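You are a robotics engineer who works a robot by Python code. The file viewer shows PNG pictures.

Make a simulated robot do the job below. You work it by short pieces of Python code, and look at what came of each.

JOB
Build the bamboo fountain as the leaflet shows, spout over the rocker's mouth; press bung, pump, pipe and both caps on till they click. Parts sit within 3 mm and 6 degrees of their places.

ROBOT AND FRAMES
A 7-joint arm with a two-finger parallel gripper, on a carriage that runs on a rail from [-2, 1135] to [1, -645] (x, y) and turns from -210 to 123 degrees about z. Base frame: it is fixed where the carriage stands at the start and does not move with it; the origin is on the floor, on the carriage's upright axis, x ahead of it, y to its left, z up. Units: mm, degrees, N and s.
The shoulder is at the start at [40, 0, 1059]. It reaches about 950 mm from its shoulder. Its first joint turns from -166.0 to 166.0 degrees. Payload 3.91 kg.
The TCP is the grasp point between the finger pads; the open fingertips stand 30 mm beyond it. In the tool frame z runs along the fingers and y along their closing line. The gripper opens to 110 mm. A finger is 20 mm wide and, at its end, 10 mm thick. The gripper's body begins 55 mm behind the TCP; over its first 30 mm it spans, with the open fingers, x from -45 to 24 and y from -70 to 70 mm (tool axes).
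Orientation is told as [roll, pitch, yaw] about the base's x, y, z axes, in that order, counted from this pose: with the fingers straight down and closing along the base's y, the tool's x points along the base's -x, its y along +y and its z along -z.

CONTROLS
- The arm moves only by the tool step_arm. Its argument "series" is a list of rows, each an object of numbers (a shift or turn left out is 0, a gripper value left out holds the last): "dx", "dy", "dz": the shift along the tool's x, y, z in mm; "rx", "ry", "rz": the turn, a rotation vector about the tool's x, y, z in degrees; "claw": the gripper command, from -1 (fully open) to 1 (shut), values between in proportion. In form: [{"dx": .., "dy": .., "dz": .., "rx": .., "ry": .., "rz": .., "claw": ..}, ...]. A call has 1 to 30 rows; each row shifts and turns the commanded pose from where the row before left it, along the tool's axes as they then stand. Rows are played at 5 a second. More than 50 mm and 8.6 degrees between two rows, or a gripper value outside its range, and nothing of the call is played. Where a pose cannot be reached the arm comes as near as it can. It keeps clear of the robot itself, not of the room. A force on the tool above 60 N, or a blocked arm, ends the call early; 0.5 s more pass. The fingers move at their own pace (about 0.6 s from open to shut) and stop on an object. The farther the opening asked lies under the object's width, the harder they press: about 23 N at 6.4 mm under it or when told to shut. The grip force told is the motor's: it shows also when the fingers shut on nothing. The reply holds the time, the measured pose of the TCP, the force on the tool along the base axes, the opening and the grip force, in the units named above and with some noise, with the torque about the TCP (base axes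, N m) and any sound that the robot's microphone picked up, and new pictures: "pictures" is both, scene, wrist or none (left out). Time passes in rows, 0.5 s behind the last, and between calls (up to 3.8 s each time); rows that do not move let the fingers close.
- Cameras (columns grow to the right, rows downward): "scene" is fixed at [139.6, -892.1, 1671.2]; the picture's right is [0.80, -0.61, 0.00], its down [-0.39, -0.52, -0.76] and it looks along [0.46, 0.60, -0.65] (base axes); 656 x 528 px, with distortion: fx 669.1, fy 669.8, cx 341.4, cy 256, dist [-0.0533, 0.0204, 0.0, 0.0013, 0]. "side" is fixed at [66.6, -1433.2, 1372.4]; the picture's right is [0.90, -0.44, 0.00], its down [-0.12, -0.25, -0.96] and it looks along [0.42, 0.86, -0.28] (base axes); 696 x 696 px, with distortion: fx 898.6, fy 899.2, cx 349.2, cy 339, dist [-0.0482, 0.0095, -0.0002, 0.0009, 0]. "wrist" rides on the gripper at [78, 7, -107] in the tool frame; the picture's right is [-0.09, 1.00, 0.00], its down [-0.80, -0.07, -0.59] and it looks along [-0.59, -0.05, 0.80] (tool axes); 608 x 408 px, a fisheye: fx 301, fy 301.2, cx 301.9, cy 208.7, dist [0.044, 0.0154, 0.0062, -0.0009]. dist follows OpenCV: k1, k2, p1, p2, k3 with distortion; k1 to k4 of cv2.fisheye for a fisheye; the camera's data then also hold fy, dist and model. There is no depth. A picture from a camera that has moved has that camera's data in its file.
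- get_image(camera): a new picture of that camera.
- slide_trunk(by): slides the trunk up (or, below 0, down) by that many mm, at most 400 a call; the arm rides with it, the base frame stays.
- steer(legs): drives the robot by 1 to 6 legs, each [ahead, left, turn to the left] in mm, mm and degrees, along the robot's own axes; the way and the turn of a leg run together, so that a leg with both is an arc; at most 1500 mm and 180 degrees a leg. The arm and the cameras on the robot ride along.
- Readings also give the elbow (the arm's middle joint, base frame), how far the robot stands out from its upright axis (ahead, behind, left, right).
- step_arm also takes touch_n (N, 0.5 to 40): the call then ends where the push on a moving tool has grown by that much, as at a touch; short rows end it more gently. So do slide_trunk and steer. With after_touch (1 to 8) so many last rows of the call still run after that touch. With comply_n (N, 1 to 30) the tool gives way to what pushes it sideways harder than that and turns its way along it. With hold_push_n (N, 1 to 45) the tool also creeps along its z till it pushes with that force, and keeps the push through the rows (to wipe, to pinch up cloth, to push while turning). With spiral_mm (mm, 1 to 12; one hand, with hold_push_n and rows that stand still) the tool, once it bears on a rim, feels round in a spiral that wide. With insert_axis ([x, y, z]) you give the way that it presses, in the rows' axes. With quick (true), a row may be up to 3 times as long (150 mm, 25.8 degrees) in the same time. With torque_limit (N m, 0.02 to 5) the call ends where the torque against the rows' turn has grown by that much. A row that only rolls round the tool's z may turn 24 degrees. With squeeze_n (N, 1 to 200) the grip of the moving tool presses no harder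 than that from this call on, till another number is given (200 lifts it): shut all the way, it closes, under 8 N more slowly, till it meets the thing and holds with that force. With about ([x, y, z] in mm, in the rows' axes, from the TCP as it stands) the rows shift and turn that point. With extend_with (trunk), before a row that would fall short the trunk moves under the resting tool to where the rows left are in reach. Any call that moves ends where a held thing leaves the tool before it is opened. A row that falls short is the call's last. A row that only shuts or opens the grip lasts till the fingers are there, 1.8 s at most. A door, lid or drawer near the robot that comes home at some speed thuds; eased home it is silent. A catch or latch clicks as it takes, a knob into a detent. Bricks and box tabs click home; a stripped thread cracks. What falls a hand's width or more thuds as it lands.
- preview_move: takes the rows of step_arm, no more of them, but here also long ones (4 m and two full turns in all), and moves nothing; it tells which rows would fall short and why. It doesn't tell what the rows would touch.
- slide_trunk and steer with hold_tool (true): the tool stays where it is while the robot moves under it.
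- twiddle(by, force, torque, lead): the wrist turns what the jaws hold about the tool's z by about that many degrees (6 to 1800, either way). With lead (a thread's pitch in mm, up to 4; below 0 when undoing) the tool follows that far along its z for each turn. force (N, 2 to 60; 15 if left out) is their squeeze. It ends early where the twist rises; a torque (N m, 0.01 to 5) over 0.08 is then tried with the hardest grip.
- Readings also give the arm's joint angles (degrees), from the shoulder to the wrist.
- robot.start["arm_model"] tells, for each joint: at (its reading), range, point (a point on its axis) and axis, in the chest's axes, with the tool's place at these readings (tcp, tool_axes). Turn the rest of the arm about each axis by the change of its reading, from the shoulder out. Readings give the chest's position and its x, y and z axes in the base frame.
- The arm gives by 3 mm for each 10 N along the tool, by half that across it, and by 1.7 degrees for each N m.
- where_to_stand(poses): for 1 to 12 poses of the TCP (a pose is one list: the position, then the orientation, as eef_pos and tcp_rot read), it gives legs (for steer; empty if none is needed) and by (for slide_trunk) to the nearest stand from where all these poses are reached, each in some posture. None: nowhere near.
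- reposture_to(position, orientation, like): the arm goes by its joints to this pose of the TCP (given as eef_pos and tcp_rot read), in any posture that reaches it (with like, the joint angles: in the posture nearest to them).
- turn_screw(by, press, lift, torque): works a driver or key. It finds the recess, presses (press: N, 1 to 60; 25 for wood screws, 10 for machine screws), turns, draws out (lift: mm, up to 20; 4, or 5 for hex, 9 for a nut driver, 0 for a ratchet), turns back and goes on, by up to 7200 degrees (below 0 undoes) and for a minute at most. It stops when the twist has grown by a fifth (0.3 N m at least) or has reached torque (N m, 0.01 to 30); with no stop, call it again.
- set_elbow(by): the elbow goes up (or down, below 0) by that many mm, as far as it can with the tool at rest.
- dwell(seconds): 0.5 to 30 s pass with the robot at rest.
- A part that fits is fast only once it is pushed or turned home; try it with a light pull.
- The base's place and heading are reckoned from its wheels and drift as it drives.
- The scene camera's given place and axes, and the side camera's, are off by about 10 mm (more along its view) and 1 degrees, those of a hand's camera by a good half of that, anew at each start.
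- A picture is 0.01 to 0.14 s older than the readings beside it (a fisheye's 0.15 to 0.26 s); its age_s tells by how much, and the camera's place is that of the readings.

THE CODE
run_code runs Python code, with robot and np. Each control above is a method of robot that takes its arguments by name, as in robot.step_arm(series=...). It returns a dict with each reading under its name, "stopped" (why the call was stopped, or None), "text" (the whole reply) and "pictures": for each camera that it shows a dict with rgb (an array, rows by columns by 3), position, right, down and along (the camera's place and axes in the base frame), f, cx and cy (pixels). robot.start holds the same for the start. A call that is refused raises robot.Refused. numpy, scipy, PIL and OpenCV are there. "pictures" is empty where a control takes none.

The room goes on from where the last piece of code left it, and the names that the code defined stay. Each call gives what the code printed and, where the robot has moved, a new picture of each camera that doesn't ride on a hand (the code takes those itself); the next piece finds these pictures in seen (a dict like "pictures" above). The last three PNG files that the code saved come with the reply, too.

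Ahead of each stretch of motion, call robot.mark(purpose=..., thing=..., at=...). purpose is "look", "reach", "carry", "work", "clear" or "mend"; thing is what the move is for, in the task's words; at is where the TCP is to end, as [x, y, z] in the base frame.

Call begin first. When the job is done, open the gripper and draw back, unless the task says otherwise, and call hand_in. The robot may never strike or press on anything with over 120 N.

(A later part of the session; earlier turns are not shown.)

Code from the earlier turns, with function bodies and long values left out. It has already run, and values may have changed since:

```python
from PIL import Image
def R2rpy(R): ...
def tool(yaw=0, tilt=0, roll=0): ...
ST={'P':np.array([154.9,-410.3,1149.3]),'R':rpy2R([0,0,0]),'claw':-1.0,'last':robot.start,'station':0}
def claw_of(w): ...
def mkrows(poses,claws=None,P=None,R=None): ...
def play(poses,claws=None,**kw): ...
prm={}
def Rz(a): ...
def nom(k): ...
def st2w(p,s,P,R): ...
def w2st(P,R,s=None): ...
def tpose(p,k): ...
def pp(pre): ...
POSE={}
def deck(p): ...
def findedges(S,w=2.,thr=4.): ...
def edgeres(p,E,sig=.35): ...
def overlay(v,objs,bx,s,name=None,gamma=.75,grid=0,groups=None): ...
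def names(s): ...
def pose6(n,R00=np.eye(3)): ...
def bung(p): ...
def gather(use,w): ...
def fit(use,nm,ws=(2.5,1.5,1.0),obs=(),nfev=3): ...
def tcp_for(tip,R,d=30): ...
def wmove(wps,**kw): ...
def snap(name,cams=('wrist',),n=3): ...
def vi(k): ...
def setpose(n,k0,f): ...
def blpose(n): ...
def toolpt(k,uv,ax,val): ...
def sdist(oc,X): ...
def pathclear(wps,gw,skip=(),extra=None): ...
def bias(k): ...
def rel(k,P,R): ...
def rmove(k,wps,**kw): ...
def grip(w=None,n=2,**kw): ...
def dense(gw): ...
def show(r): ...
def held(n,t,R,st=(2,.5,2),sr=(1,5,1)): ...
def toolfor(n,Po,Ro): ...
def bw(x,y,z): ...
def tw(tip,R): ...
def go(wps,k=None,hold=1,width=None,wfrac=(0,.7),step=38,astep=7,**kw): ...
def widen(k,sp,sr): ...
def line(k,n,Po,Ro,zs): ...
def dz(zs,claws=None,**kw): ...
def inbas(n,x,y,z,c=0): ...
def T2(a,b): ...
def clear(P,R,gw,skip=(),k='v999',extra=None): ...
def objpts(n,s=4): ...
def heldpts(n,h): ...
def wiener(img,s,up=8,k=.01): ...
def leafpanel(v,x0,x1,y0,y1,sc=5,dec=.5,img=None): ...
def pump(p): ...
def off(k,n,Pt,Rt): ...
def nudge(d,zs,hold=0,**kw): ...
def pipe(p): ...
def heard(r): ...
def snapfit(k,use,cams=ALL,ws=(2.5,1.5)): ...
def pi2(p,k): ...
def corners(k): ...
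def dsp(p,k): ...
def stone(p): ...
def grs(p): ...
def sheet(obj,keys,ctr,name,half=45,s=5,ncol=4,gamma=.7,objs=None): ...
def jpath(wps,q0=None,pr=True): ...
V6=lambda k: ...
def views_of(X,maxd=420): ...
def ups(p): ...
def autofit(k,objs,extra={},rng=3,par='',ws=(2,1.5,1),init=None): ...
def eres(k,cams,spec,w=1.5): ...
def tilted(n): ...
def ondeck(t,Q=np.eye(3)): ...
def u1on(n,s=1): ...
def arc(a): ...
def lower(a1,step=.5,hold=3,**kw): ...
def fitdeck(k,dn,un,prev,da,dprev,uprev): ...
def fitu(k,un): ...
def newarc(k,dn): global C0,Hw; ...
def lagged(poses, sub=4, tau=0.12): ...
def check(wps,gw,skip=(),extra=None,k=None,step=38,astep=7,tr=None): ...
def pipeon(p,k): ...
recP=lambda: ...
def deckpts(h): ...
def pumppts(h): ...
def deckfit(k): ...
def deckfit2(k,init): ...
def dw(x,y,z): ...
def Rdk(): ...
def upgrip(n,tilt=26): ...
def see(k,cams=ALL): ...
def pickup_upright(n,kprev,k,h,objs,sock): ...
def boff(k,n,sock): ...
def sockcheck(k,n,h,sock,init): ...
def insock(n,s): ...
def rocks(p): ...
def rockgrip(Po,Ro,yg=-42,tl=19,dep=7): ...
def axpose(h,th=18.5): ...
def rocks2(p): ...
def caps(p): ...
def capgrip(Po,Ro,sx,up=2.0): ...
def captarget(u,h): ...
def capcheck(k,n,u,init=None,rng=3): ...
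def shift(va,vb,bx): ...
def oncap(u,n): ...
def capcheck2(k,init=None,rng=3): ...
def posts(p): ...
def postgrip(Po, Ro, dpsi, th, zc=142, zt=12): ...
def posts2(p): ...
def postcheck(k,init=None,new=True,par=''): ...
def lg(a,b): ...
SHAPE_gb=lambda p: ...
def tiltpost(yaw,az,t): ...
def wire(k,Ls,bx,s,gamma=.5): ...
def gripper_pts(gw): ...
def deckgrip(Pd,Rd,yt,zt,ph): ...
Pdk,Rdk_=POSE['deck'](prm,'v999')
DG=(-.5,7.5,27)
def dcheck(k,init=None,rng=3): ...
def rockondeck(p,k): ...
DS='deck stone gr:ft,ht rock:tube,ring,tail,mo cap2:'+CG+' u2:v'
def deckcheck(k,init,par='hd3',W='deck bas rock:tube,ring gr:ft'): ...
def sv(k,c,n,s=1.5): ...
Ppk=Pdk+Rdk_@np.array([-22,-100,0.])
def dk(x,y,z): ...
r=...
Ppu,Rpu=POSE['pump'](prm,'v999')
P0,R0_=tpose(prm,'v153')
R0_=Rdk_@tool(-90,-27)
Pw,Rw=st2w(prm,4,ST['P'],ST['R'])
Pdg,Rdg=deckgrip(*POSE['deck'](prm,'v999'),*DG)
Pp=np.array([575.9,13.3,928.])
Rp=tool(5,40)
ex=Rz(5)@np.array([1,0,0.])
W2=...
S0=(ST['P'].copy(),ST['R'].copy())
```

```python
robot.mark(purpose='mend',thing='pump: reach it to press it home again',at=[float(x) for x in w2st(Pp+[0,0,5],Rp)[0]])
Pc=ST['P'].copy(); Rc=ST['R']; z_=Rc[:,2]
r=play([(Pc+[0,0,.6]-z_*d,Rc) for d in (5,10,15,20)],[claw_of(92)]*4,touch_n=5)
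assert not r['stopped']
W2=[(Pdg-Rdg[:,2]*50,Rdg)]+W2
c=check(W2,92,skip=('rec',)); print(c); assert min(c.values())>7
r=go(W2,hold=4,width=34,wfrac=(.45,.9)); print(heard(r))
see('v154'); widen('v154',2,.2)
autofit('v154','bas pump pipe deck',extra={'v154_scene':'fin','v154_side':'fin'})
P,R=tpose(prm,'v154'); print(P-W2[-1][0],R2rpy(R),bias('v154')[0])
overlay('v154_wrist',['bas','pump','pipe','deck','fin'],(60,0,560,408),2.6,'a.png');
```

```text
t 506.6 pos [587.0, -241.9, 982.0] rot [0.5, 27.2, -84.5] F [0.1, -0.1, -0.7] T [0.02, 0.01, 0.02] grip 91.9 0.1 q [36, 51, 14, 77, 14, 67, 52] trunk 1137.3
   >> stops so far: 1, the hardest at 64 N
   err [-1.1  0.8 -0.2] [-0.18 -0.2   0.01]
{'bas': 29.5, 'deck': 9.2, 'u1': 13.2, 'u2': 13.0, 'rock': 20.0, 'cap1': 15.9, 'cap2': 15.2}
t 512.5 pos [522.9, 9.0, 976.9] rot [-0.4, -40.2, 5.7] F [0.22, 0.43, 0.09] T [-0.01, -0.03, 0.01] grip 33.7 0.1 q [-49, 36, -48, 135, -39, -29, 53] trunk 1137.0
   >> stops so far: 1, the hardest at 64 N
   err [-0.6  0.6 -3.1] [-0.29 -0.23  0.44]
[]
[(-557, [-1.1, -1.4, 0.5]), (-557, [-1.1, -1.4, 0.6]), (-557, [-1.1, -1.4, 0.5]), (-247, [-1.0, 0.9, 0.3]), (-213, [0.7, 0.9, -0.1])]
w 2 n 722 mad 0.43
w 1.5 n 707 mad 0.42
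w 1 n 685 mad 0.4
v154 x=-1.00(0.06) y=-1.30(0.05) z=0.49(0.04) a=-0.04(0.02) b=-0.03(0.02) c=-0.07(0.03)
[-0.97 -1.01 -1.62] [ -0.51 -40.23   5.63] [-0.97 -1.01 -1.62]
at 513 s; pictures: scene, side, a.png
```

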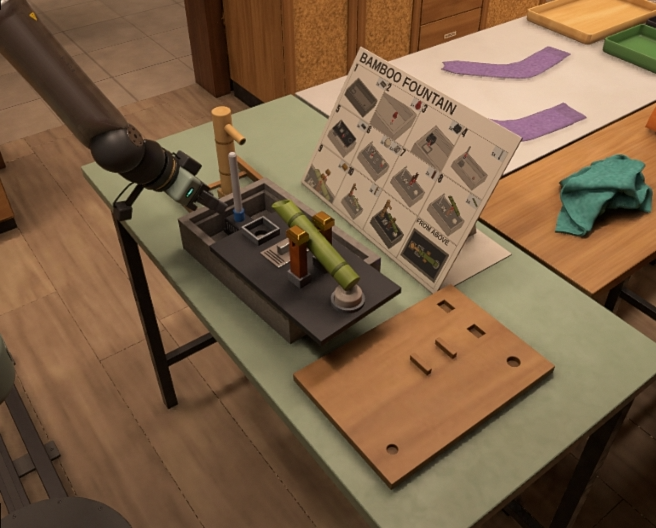

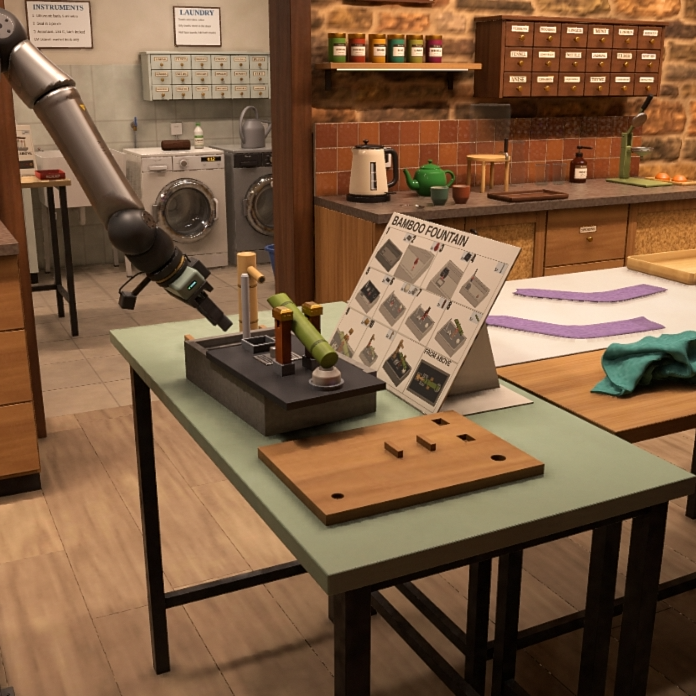

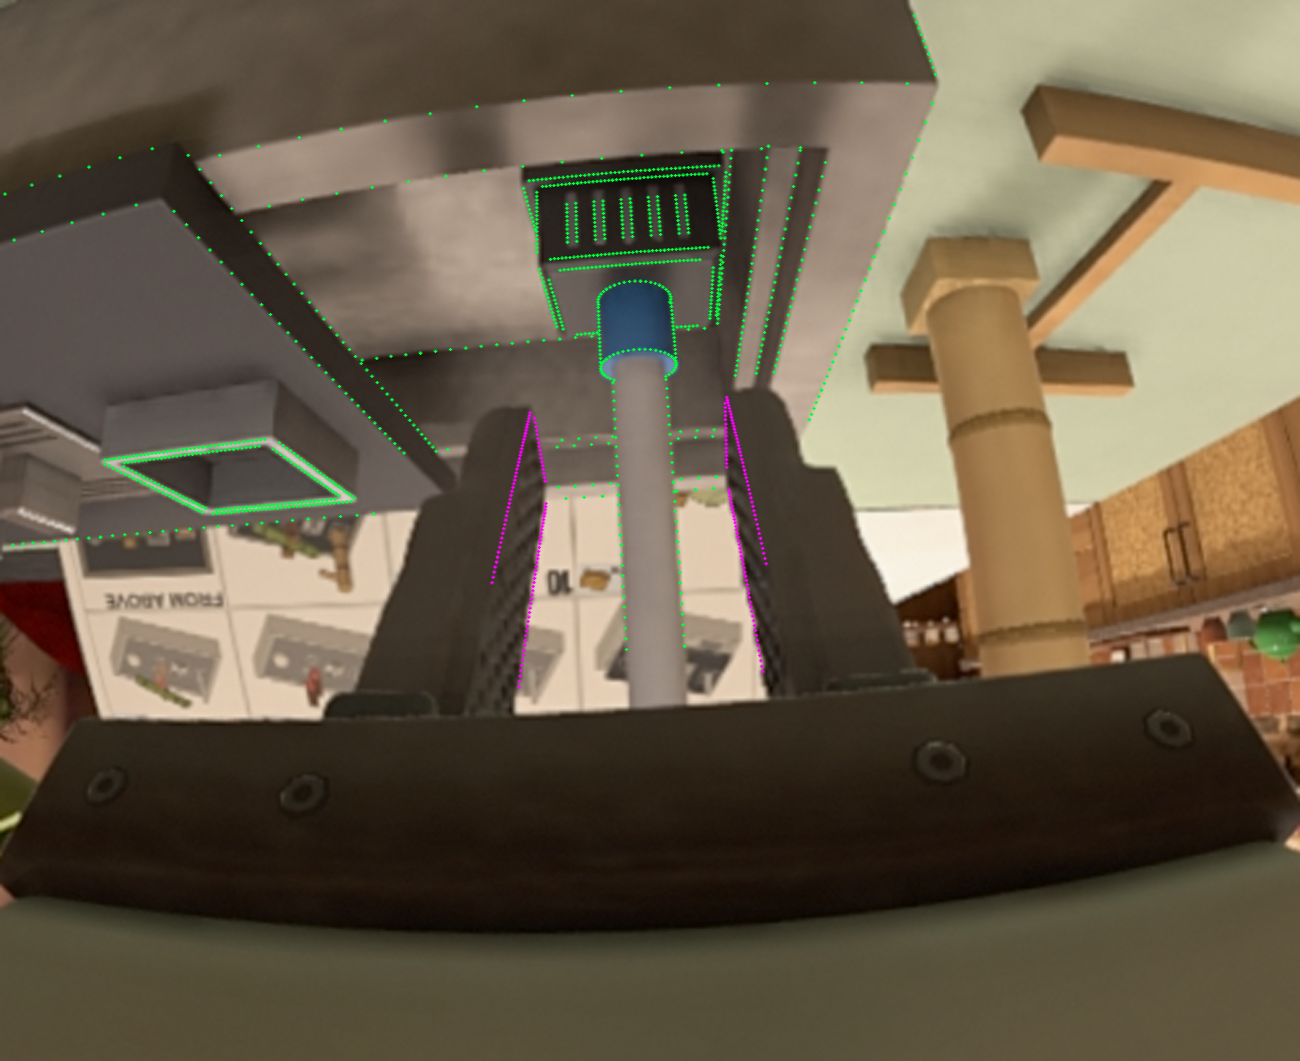

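```python
W3=[(Pp-ex*14+[0,0,17],Rp),(Pp+[0,0,5],Rp)]
print(check(W3,27,skip=('rec',)))
r=go(W3,k='v154',hold=4,width=26.5,wfrac=(0,.5),step=18); print(heard(r))
see('v155'); widen('v155',2,.2)
autofit('v155','bas pump pipe deck',extra={'v155_scene':'fin','v155_side':'fin'},init='v154',rng=0)
P,R=tpose(prm,'v155'); print(P-Pp,R2rpy(R),bias('v155')[0],clear(P,R,26,skip=('rec',)))
overlay('v155_wrist',['bas','pump','pipe','deck','fin'],(160,40,460,300),4,'a.png');
```

```text
{'bas': 4.3, 'pipe': 4.4, 'pump': 6.7, 'deck': 28.1}
t 514.6 pos [574.7, 14.6, 934.3] rot [0.1, -39.8, 4.7] F [0.14, 0.24, -0.28] T [-0.03, 0.01, 0.0] grip 27.1 0.1 q [-42, 46, -42, 125, -38, -30, 58] trunk 1136.3
   >> stops so far: 1, the hardest at 64 N
   err [-1.5  0.7 -0.3] [-0.31 -0.06  0.07]
[]
[(-455, [-0.1, -0.6, -0.3])]
w 2 n 670 mad 0.6
w 1.5 n 670 mad 0.6
w 1 n 640 mad 0.58
v155 x=0.12(0.05) y=-0.42(0.02) z=-0.48(0.03) a=-0.17(0.02) b=-0.12(0.02) c=-0.06(0.04)
[-0.08  0.7   5.49] [ -0.26 -39.84   4.83] [-1.05 -0.31 -1.13] {'bas': 4.3, 'deck': 29.2, 'pump': 7.1, 'pipe': 3.3}
at 515 s; pictures: scene, side, a.png
```

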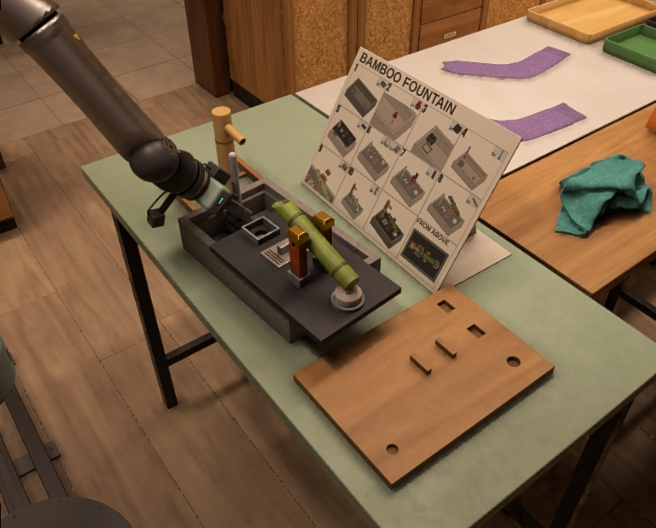

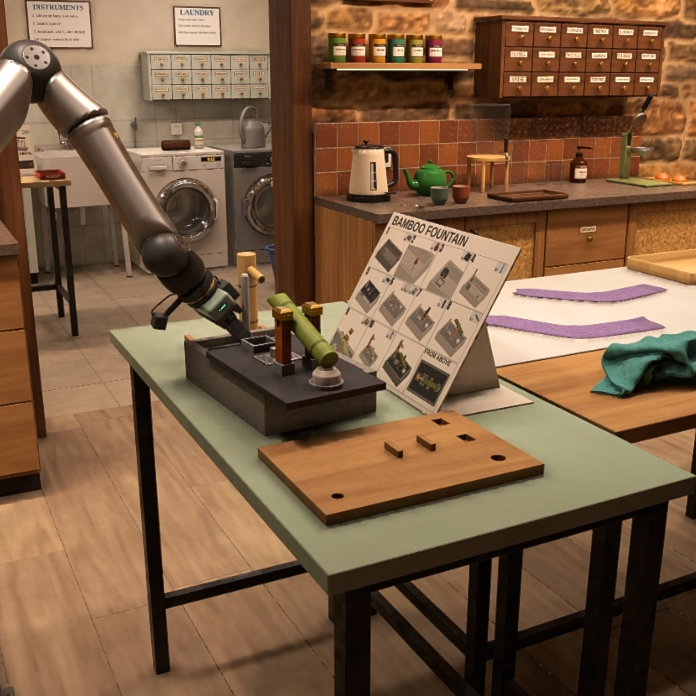

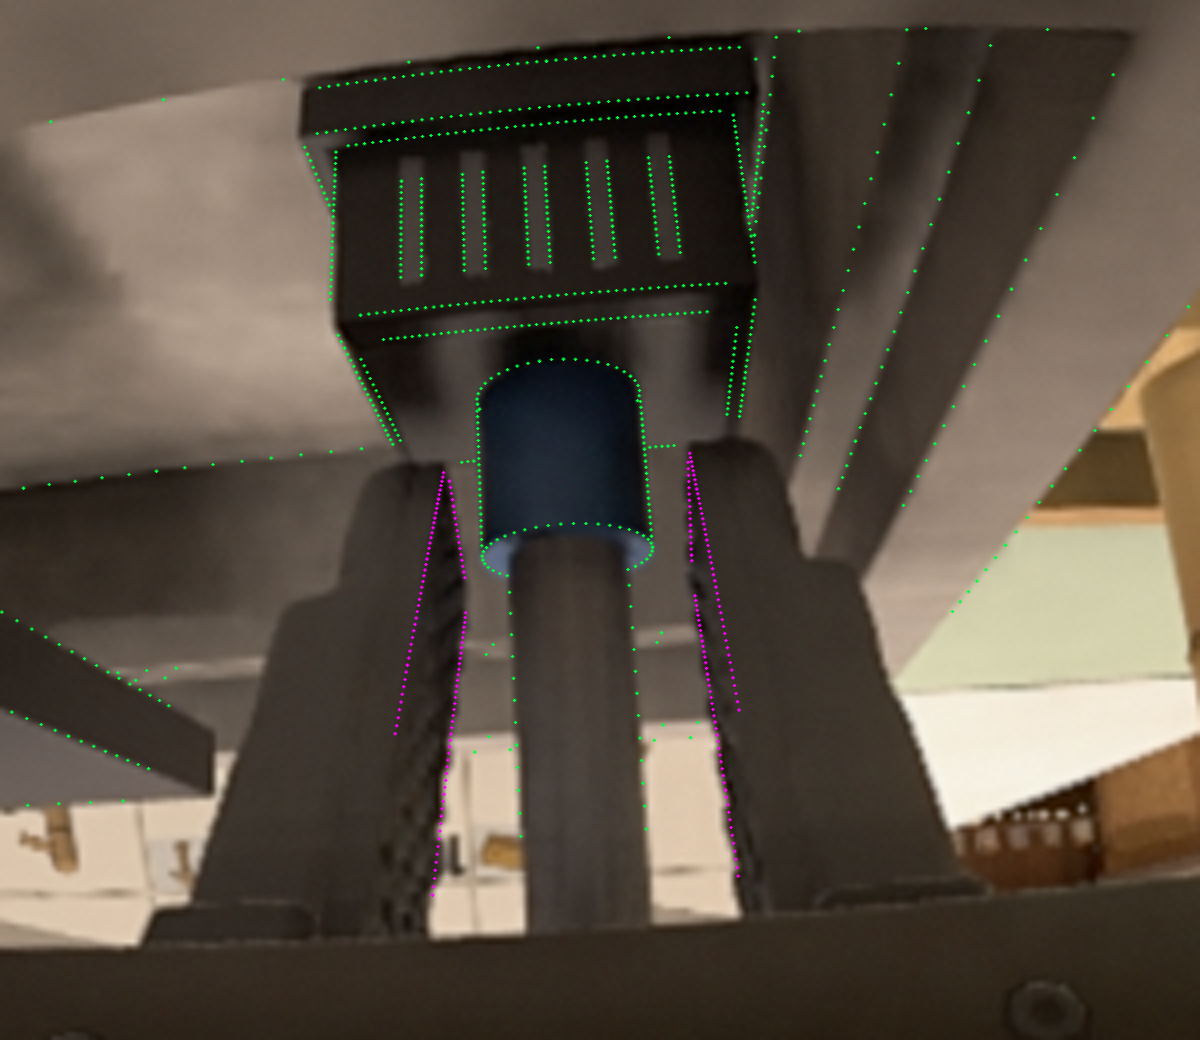

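```python
robot.mark(purpose='mend',thing='pump: press it home till it clicks',at=[float(x) for x in rel('v155',Pp,Rp)[0]])
Pq=ST['P'].copy()
r=nudge((0,-.4),[-3,-5.5,-7,-8.5,-9.5,-10.5,-11.5,-12.3,-13,-13.5],hold=2,touch_n=24); print(heard(r))
```

```text
t 517.2 pos [574.2, 13.3, 926.2] rot [0.3, -40.4, 4.6] F [-4.55, 0.39, 19.91] T [-0.02, -0.09, -0.01] grip 27.1 0.1 q [-43, 48, -43, 125, -37, -32, 58] trunk 1138.3
   >> heard: snap
   >> stops so far: 1, the hardest at 64 N
   err [-2.  -0.2  5.1] [-0.11 -0.65  0.09]
['heard: snap']
at 517 s; pictures: scene, side
```

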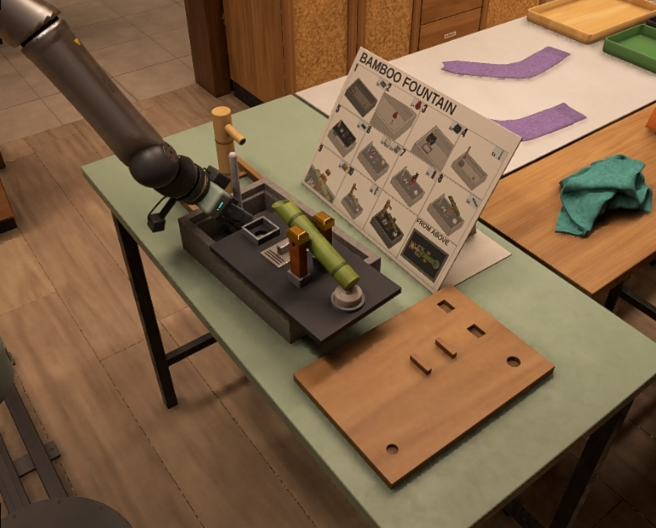

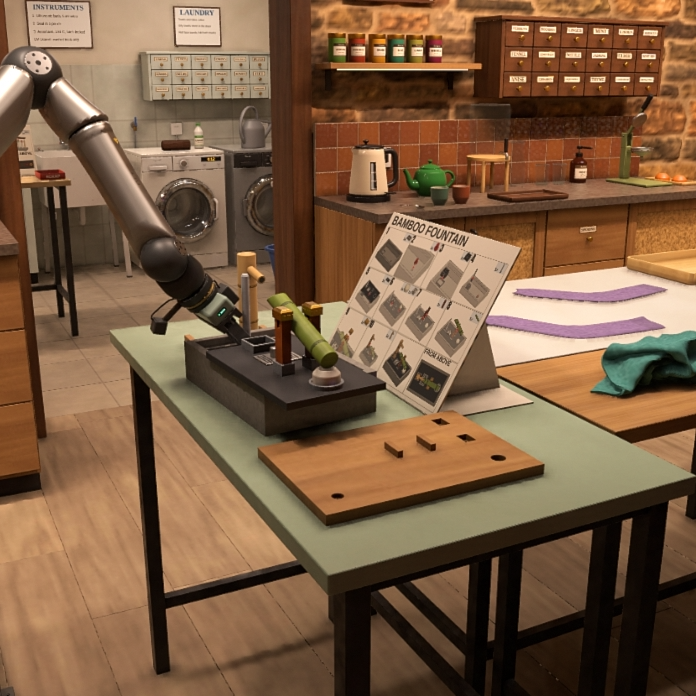

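```python
r=dz([4,7,8.8,8.8,8.8,8.8]); print(heard(r))
see('v156'); widen('v156',2,.2)
autofit('v156','bas pump pipe deck',extra={'v156_scene':'fin','v156_side':'fin'},init='v155',rng=0)
P,R=tpose(prm,'v156'); print(P-Pp,R2rpy(R),bias('v156')[0],clear(P,R,26,skip=('rec',)))
Pi,Ri=POSE['pipe'](prm,'v156'); print('collar in tool',(Pi+Ri@np.array([0,0,16.])-P)@R)
overlay('v156_wrist',['bas','pump','pipe','deck','fin'],(160,40,460,300),4,'a.png');
```

```text
t 518.5 pos [576.5, 13.1, 930.2] rot [0.0, -39.8, 4.7] F [0.07, 0.03, -0.15] T [0.0, 0.01, -0.02] grip 27.1 0.0 q [-43, 47, -42, 125, -38, -31, 58] trunk 1136.6
   >> stops so far: 1, the hardest at 64 N
   err [ 0.3 -0.4  0.3] [-0.39 -0.07  0.  ]
[]
[(-339, [1.4, -0.3, -0.8])]
w 2 n 571 mad 0.85
w 1.5 n 547 mad 0.74
w 1 n 515 mad 0.64
v156 x=1.68(0.08) y=-0.41(0.02) z=-0.84(0.03) a=0.01(0.02) b=0.14(0.03) c=0.24(0.05)
[ 3.08 -0.09  0.5 ] [ -0.   -39.61   4.92] [ 2.11 -0.7  -1.42] {'bas': 5.2, 'deck': 24.1, 'pump': 2.2, 'pipe': 3.6}
collar in tool [ 6.63  0.34 21.87]
at 519 s; pictures: scene, side, a.png
```

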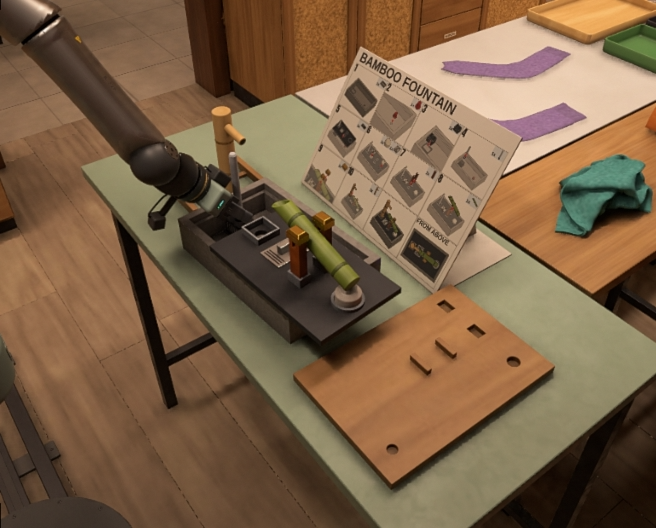

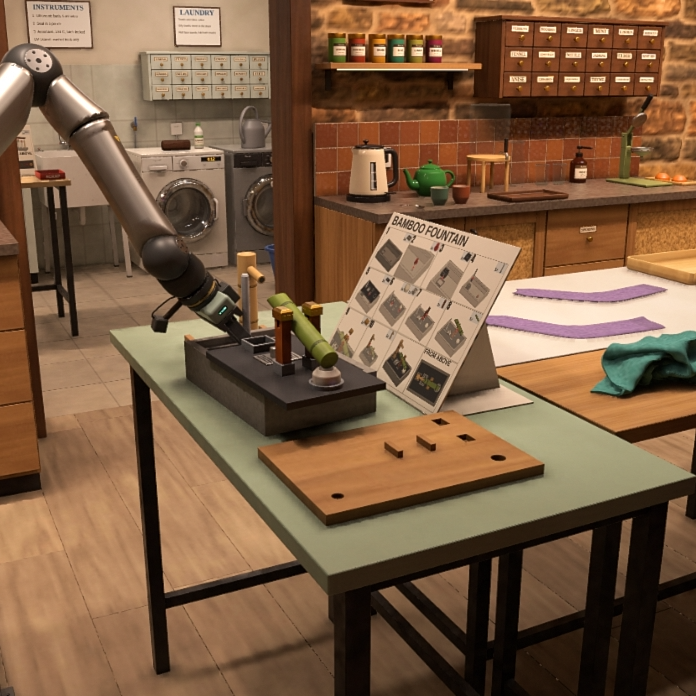

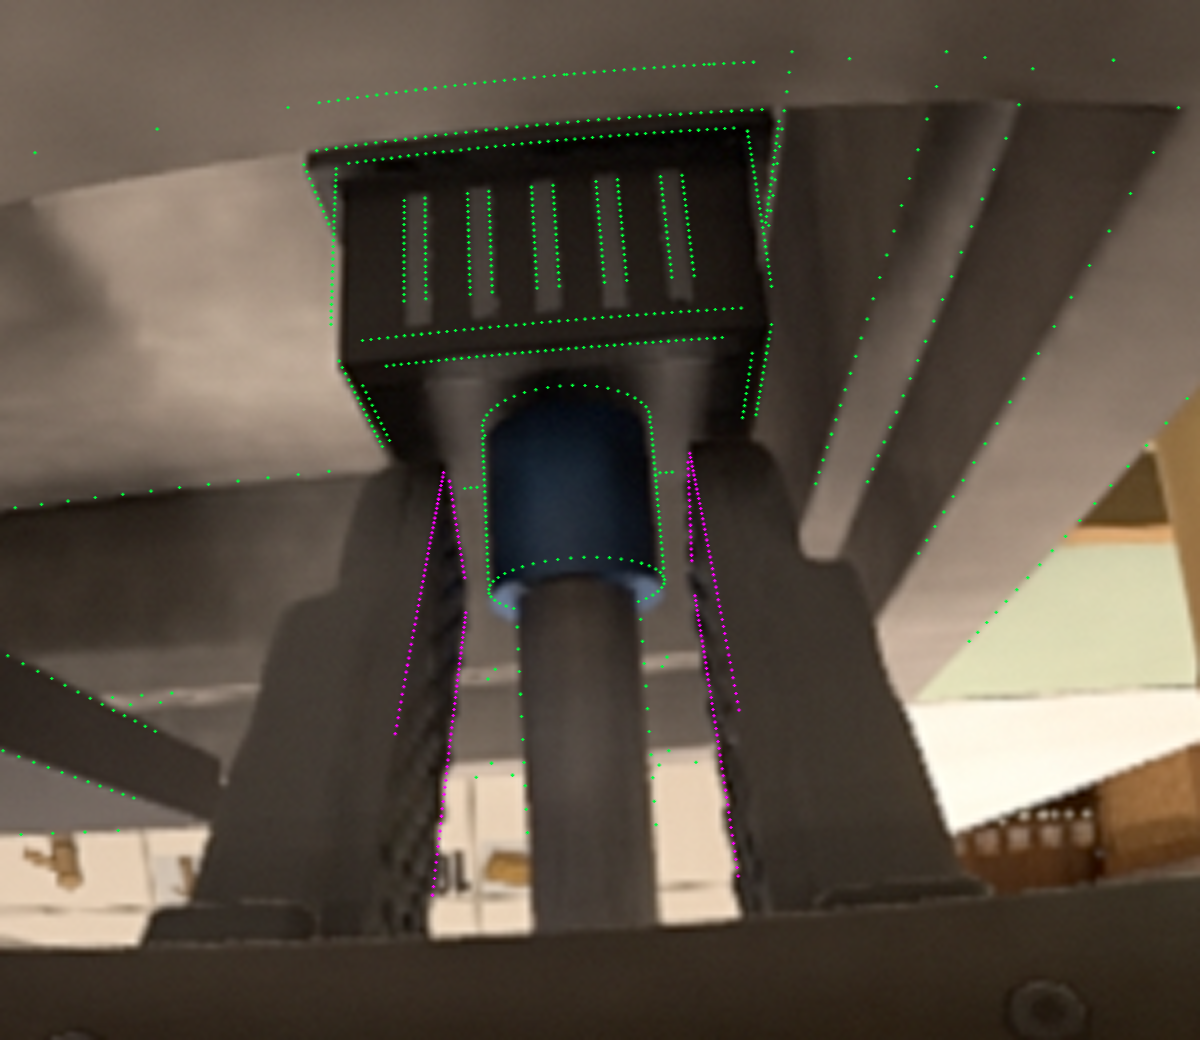

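```python
for c_ in 'xyzabc': prm['v156.'+c_]=0.
prm['v156.y']=-.4
autofit('v156','bas pump pipe deck',extra={'v156_scene':'fin','v156_side':'fin'},init='v156',rng=3)
P,R=tpose(prm,'v156'); print(P-Pp,R2rpy(R),bias('v156')[0],clear(P,R,26,skip=('rec',)))
Pi,Ri=POSE['pipe'](prm,'v156'); print('collar in tool',(Pi+Ri@np.array([0,0,16.])-P)@R)
a=overlay('v156_wrist',['bas','pump','pipe','fin'],(210,40,390,240),4.5); b=overlay('v87_wrist',['bas','pump','pipe','fin'],(210,40,390,240),4.5)
Image.fromarray(np.hstack([a,b])).save('a.png')
```

```text
[(-338, [1.4, -0.4, -0.7]), (-296, [-1.7, -0.6, -0.6]), (-207, [0.3, 1.8, -0.0]), (-187, [1.4, -2.8, -0.5]), (-160, [-1.7, -2.9, -0.3])]
w 2 n 565 mad 0.7
w 1.5 n 543 mad 0.65
w 1 n 514 mad 0.6
v156 x=1.64(0.08) y=-0.46(0.02) z=-0.83(0.03) a=0.09(0.02) b=0.13(0.03) c=0.28(0.05)
[ 3.04 -0.14  0.51] [  0.11 -39.63   4.89] [ 2.07 -0.75 -1.41] {'bas': 5.2, 'deck': 24.0, 'pump': 2.1, 'pipe': 3.6}
collar in tool [ 6.61  0.35 21.91]
at 519 s; pictures: a.png
```

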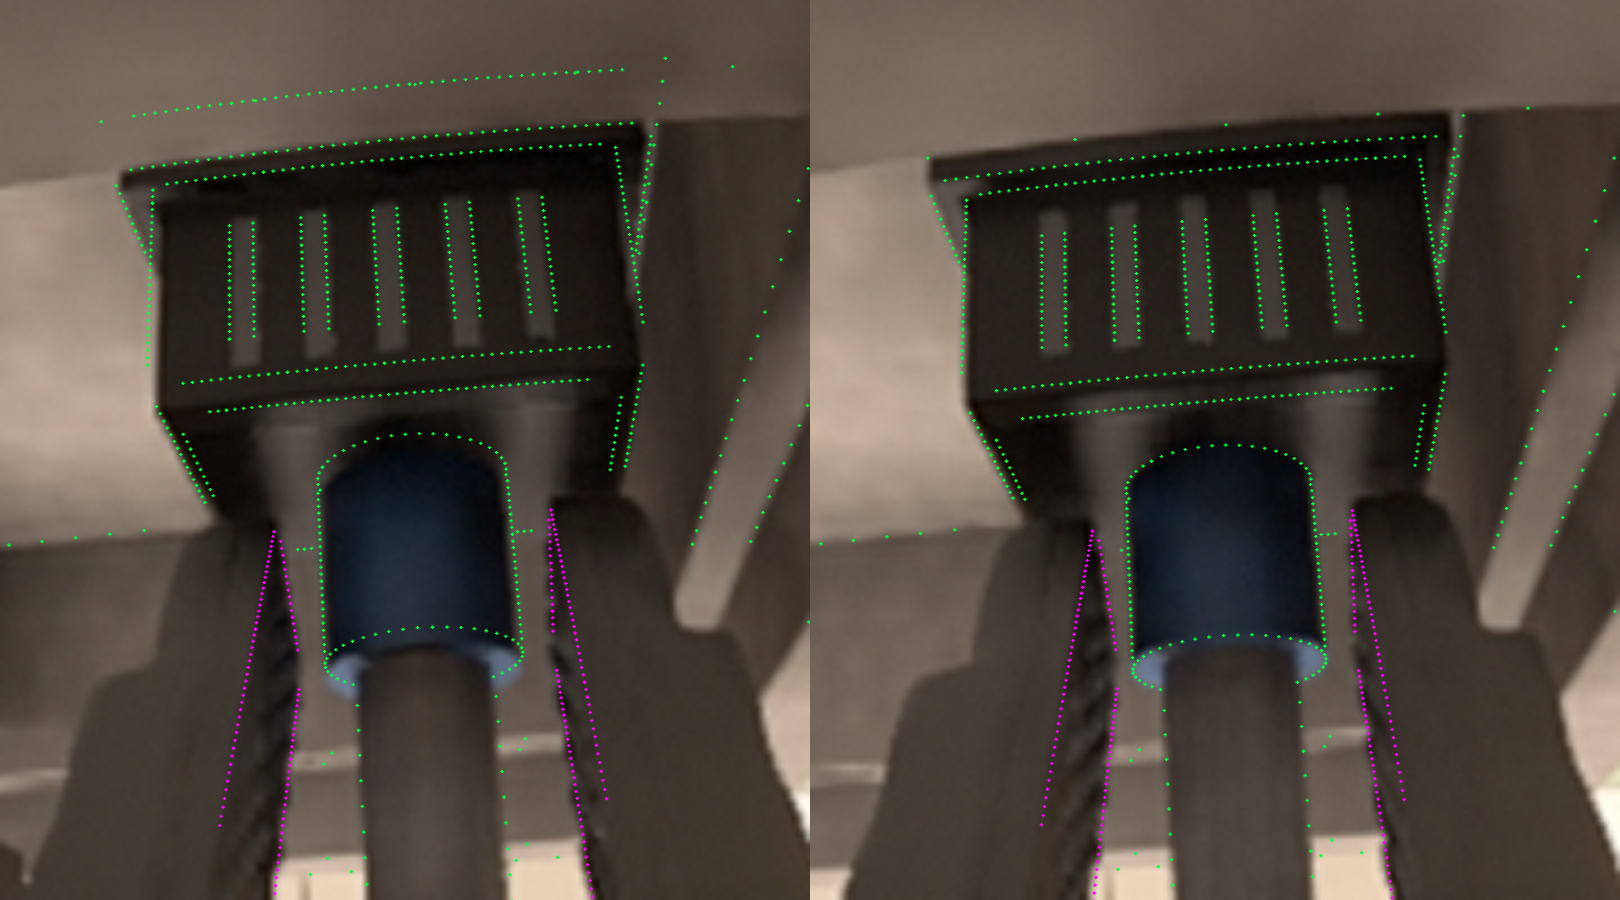

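```python
prm['v156.x']=-.8; prm['v156.z']=-.5; prm['v156.c']=0.; prm['v156.b']=0.; prm['v156.a']=0.
robot.mark(purpose='work',thing='pump: check it with a light pull',at=[float(x) for x in ST['P']+[0,0,1.5]])
r=grip(None,2,squeeze_n=6); print(heard(r),r.get('mean force'))
r=dz([.7,1.4,1.4,1.4,1.4]); print(heard(r),r.get('mean force'))
```

```text
t 519.7 pos [576.5, 13.3, 930.4] rot [0.0, -39.8, 4.8] F [0.06, 0.11, 0.11] T [0.02, -0.01, 0.04] grip 19.0 6.3 q [-43, 47, -42, 125, -38, -31, 58] trunk 1136.7
   >> stops so far: 1, the hardest at 64 N
   err [ 0.3 -0.2  0.5] [-0.39 -0.07  0.1 ]
[] [0.06, 0.11, 0.11]
t 521.2 pos [576.6, 13.3, 930.4] rot [0.0, -39.7, 4.8] F [-0.38, 0.11, 0.06] T [0.0, 0.03, 0.02] grip 19.0 5.7 q [-43, 47, -42, 125, -38, -31, 58] trunk 1136.6
   >> stops so far: 1, the hardest at 64 N
   err [ 0.4 -0.2 -0.9] [-0.39  0.03  0.1 ]
[] [-0.38, 0.11, 0.06]
at 521 s; pictures: scene, side
```

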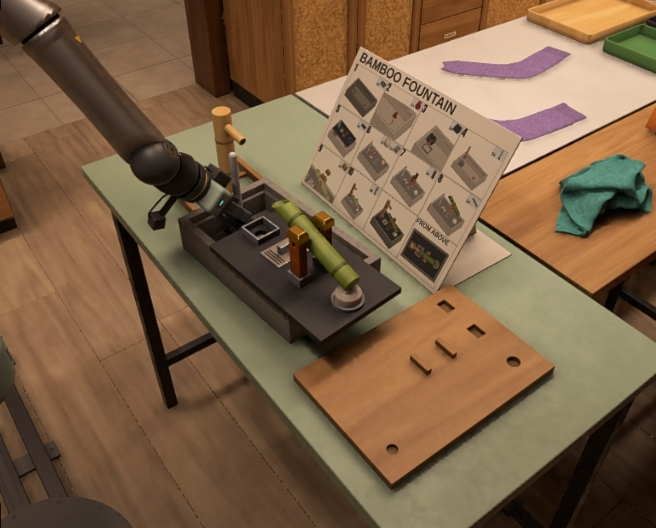

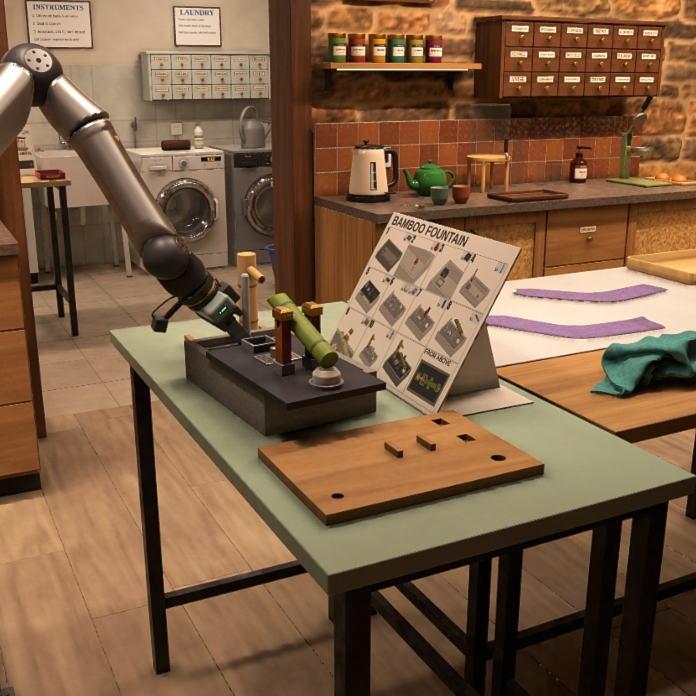

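```python
r=dz([.6,1.2,1.2,1.2,1.2]); print(heard(r),r.get('mean force'))
```

```text
t 522.3 pos [576.5, 13.5, 930.0] rot [0.1, -39.7, 4.7] F [-1.21, -0.17, -2.13] T [-0.02, 0.09, 0.0] grip 19.0 6.4 q [-43, 46, -42, 125, -39, -30, 58] trunk 1136.6
   >> stops so far: 1, the hardest at 64 N
   err [ 0.3 -0.  -2.5] [-0.32  0.04  0.07]
[] [-1.21, -0.17, -2.13]
at 522 s; pictures: scene, side
```

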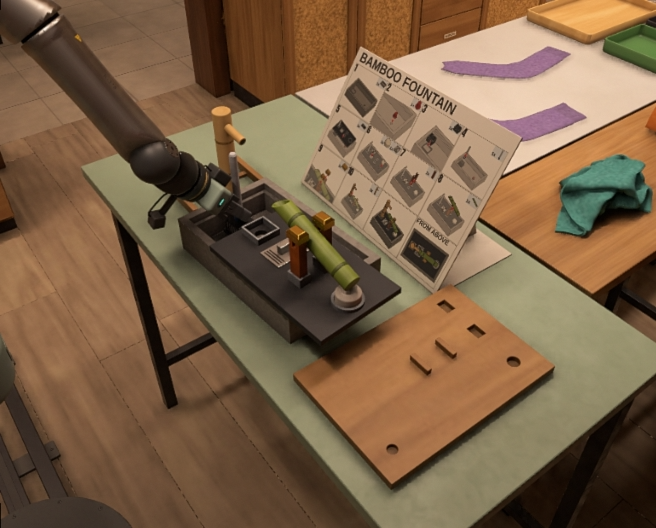

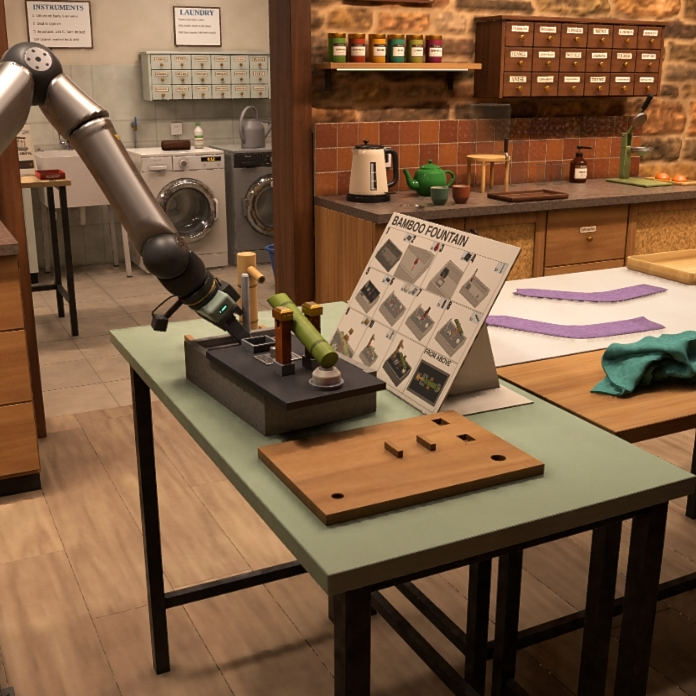

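```python
r=dz([.5,.9,.9,.9,.9]); print(heard(r),r.get('mean force'))
```

```text
t 523.4 pos [575.2, 14.6, 932.1] rot [0.1, -39.7, 4.7] F [-1.78, 0.0, -4.96] T [-0.02, 0.11, 0.0] grip 19.1 6.5 q [-43, 46, -42, 125, -39, -30, 58] trunk 1136.6
   >> stops so far: 1, the hardest at 64 N
   err [-1.   1.1 -1.3] [-0.32  0.04  0.07]
[] [-1.78, 0.0, -4.96]
at 523 s; pictures: scene, side
```

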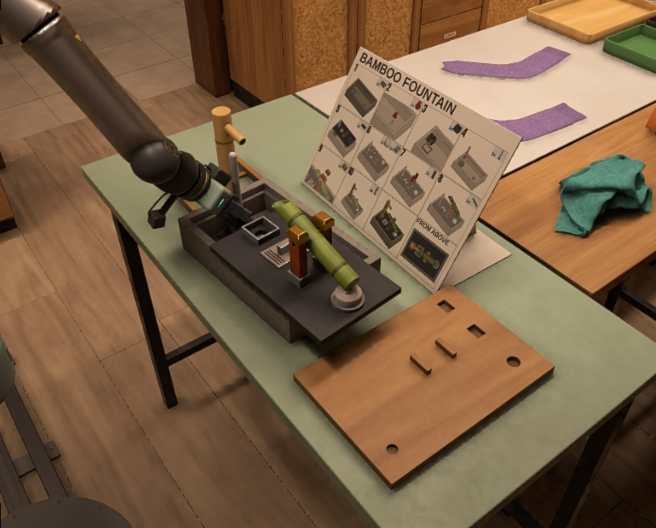

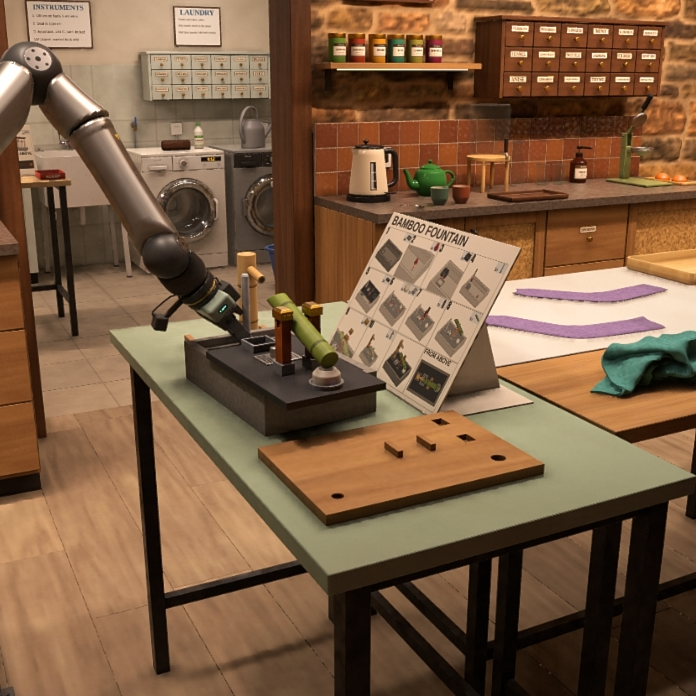

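```python
r=grip(27,2); print(heard(r),r.get('mean force'))
assert not heard(r)
W4=[(Pp-ex*14+[0,0,19],Rp),(Pp-ex*52+[0,0,54],Rp)]
print(check(W4,27,skip=('rec',)))
robot.mark(purpose='clear',thing='pump',at=[float(x) for x in w2st(*W4[-1])[0]])
r=go(W4,k='v155',hold=0,step=20,squeeze_n=200); print(heard(r))
W5=[(np.array([490,-60,1050.]),tool(-12,26)),(np.array([520,-200,1100.]),tool(-55,-5)),(Pdg-Rdg[:,2]*100+[0,0,6],Rdg),(Pdg-Rdg[:,2]*50,Rdg),(Pdg-Rdg[:,2]*25,Rdg)]
print(check(W5,92,skip=('rec',)),check(W5[:2],30,skip=('rec',)))
```

```text
t 525.7 pos [575.7, 13.9, 930.5] rot [0.0, -39.7, 4.7] F [-0.33, -0.25, -0.36] T [0.03, -0.03, -0.01] grip 27.2 0.0 q [-43, 47, -42, 125, -38, -30, 58] trunk 1136.6
   >> stops so far: 1, the hardest at 64 N
   err [-0.5  0.4 -2.9] [-0.39  0.03  0.  ]
[] [-0.33, -0.25, -0.36]
{'bas': 3.9, 'deck': 30.7, 'pump': 8.5, 'pipe': 3.8}
t 527.3 pos [525.3, 8.5, 982.6] rot [0.5, -40.0, 4.9] F [0.5, 1.2, 0.7] T [0.0, -0.03, 0.0] grip 27.2 0.0 q [-48, 35, -48, 135, -41, -29, 55] trunk 1136.9
   >> stops so far: 1, the hardest at 64 N
   err [ 0.8 -0.2 -0.5] [-0.2  -0.09  0.19]
[]
{'bas': 34.0, 'deck': 12.6, 'rock': 22.8, 'cap2': 16.1, 'cap1': 14.3, 'u1': 13.0, 'u2': 13.1} {'bas': 35.1, 'pipe': 32.8, 'cap2': 39.1}
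at 527 s; pictures: scene, side
```

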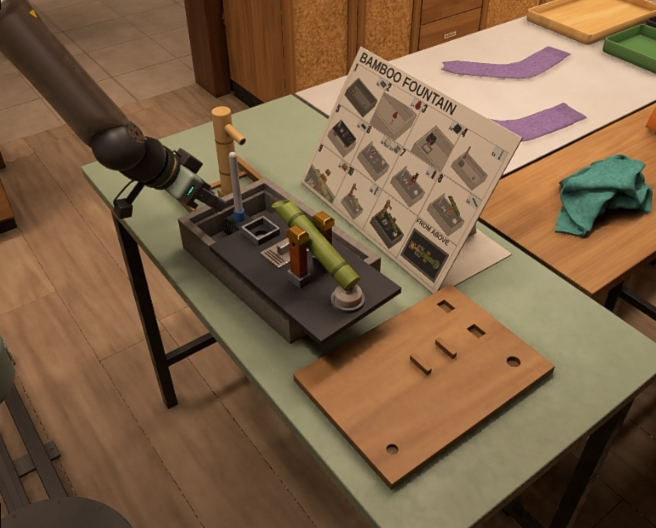

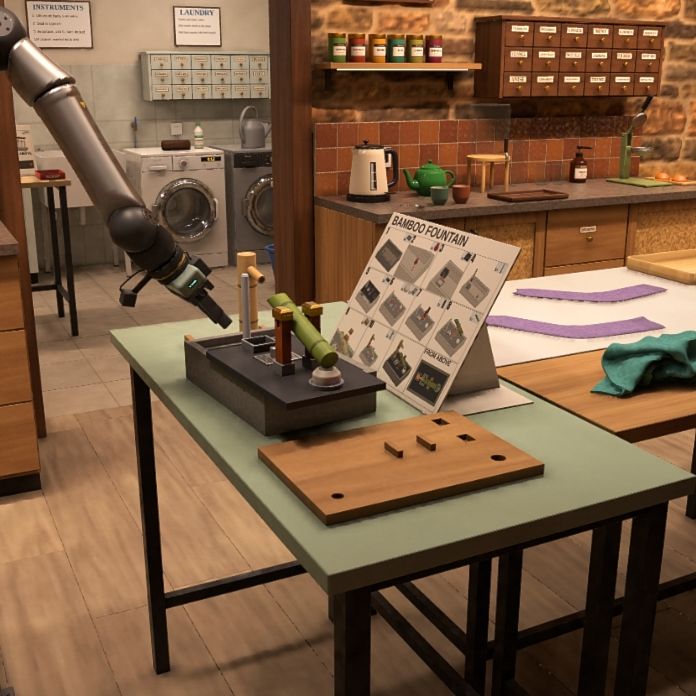

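```python
see('v157'); widen('v157',2,.2)
robot.mark(purpose='mend',thing='deck: grip it by the upright sockets',at=[float(x) for x in w2st(Pdg,Rdg)[0]])
r=go(W5,hold=4,width=92,wfrac=(.1,.45)); print(heard(r))
Pg,Rg=Pdg,Rdg
dcheck('v158')
overlay('v158_wrist',['deck','bas','rock','cap1','cap2','gr','fin'],(0,0,608,408),2.2,'a.png');
```

```text
t 533.5 pos [588.5, -247.4, 989.0] rot [0.0, 26.6, -84.5] F [0.34, -0.27, -0.26] T [0.0, 0.02, -0.02] grip 91.9 0.2 q [40, 52, 21, 76, 7, 68, 56] trunk 1136.8
   >> stops so far: 1, the hardest at 64 N
   err [-0.  -1.2 -0.6] [-0.37 -0.1   0.41]
[]
[(-344, [-0.3, 0.1, 0.2]), (-260, [-1.2, 0.1, 1.0]), (-181, [-1.3, 1.6, 1.1]), (-81, [2.3, -2.6, 0.7]), (-72, [-1.7, -1.9, 0.1])]
w 2 n 641 mad 0.93
w 1.5 n 599 mad 0.85
w 1 n 485 mad 0.58
v158 x=-0.40(0.02) y=-0.05(0.03) z=0.31(0.05) a=-0.12(0.04) b=-0.03(0.02) c=-0.09(0.03)
tool off [ -0.52 -12.47  22.37] [-0.44 -0.07  0.37] {'bas': 37.3, 'deck': 12.6, 'u1': 12.7, 'u2': 13.7, 'rock': 23.5, 'cap1': 16.9, 'cap2': 17.4}
at 533 s; pictures: scene, side, a.png
```

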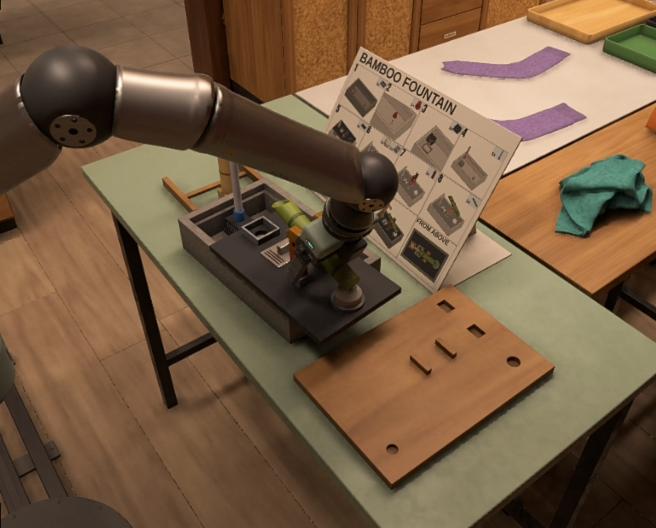

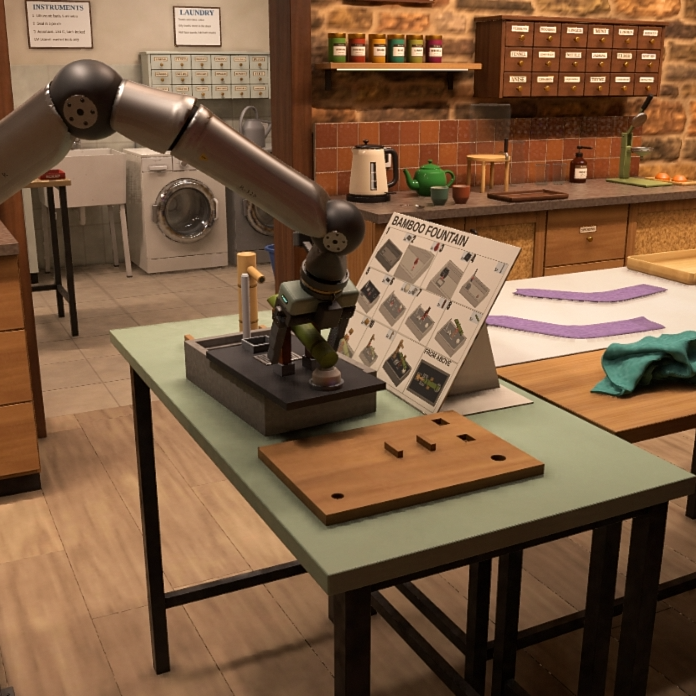

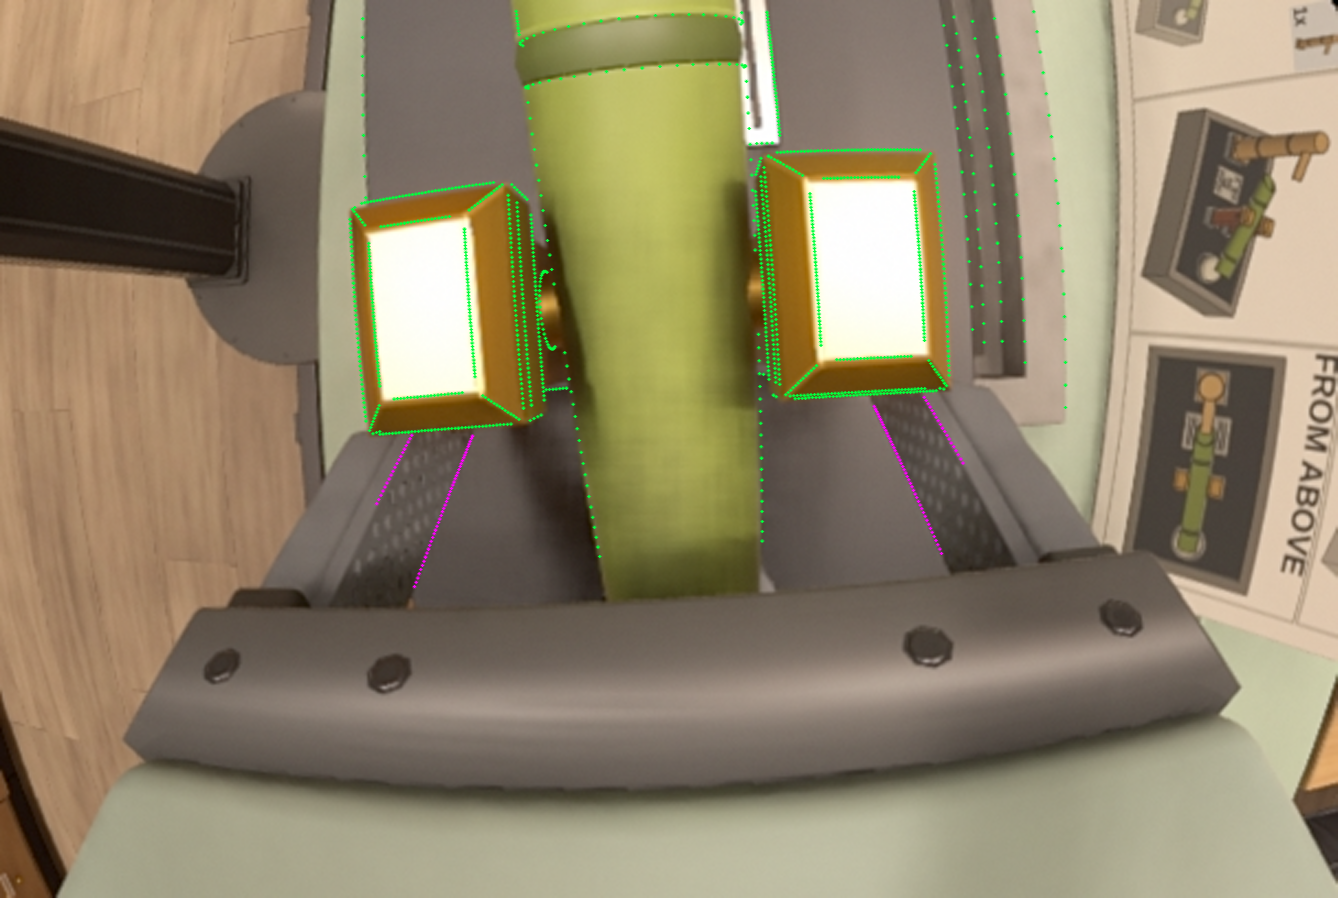

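```python
ps=[rel('v158',Pg-Rg[:,2]*d,Rg) for d in (20,15,10,6,3,1,0,0,0,0,0)]
r=play(ps,[claw_of(w) for w in (88,84,84,84,84,84,84,84,84,84,84)],touch_n=4); print(heard(r))
dcheck('v159',init='v158',rng=0)
```

```text
t 535.8 pos [588.2, -234.3, 968.5] rot [0.3, 26.8, -85.0] F [-0.07, -0.1, 0.02] T [-0.03, -0.01, 0.04] grip 84.3 0.0 q [40, 53, 22, 78, 7, 65, 57] trunk 1136.1
   >> stops so far: 1, the hardest at 64 N
   err [ 0.3 -0.6  1.2] [-0.59 -0.41  0.14]
[]
[(-380, [-0.4, -0.2, 0.2])]
w 2 n 662 mad 0.68
w 1.5 n 600 mad 0.59
w 1 n 537 mad 0.52
v159 x=-0.53(0.02) y=-0.16(0.05) z=0.14(0.02) a=-0.06(0.04) b=0.07(0.02) c=-0.35(0.02)
tool off [0.41 0.7  1.  ] [-0.12 -0.16 -0.51] {'bas': 19.5, 'deck': 3.8, 'gr': 38.8, 'u1': 6.0, 'u2': 4.9, 'rock': 3.1, 'cap1': 3.1, 'cap2': 2.1}
at 536 s; pictures: scene, side
```

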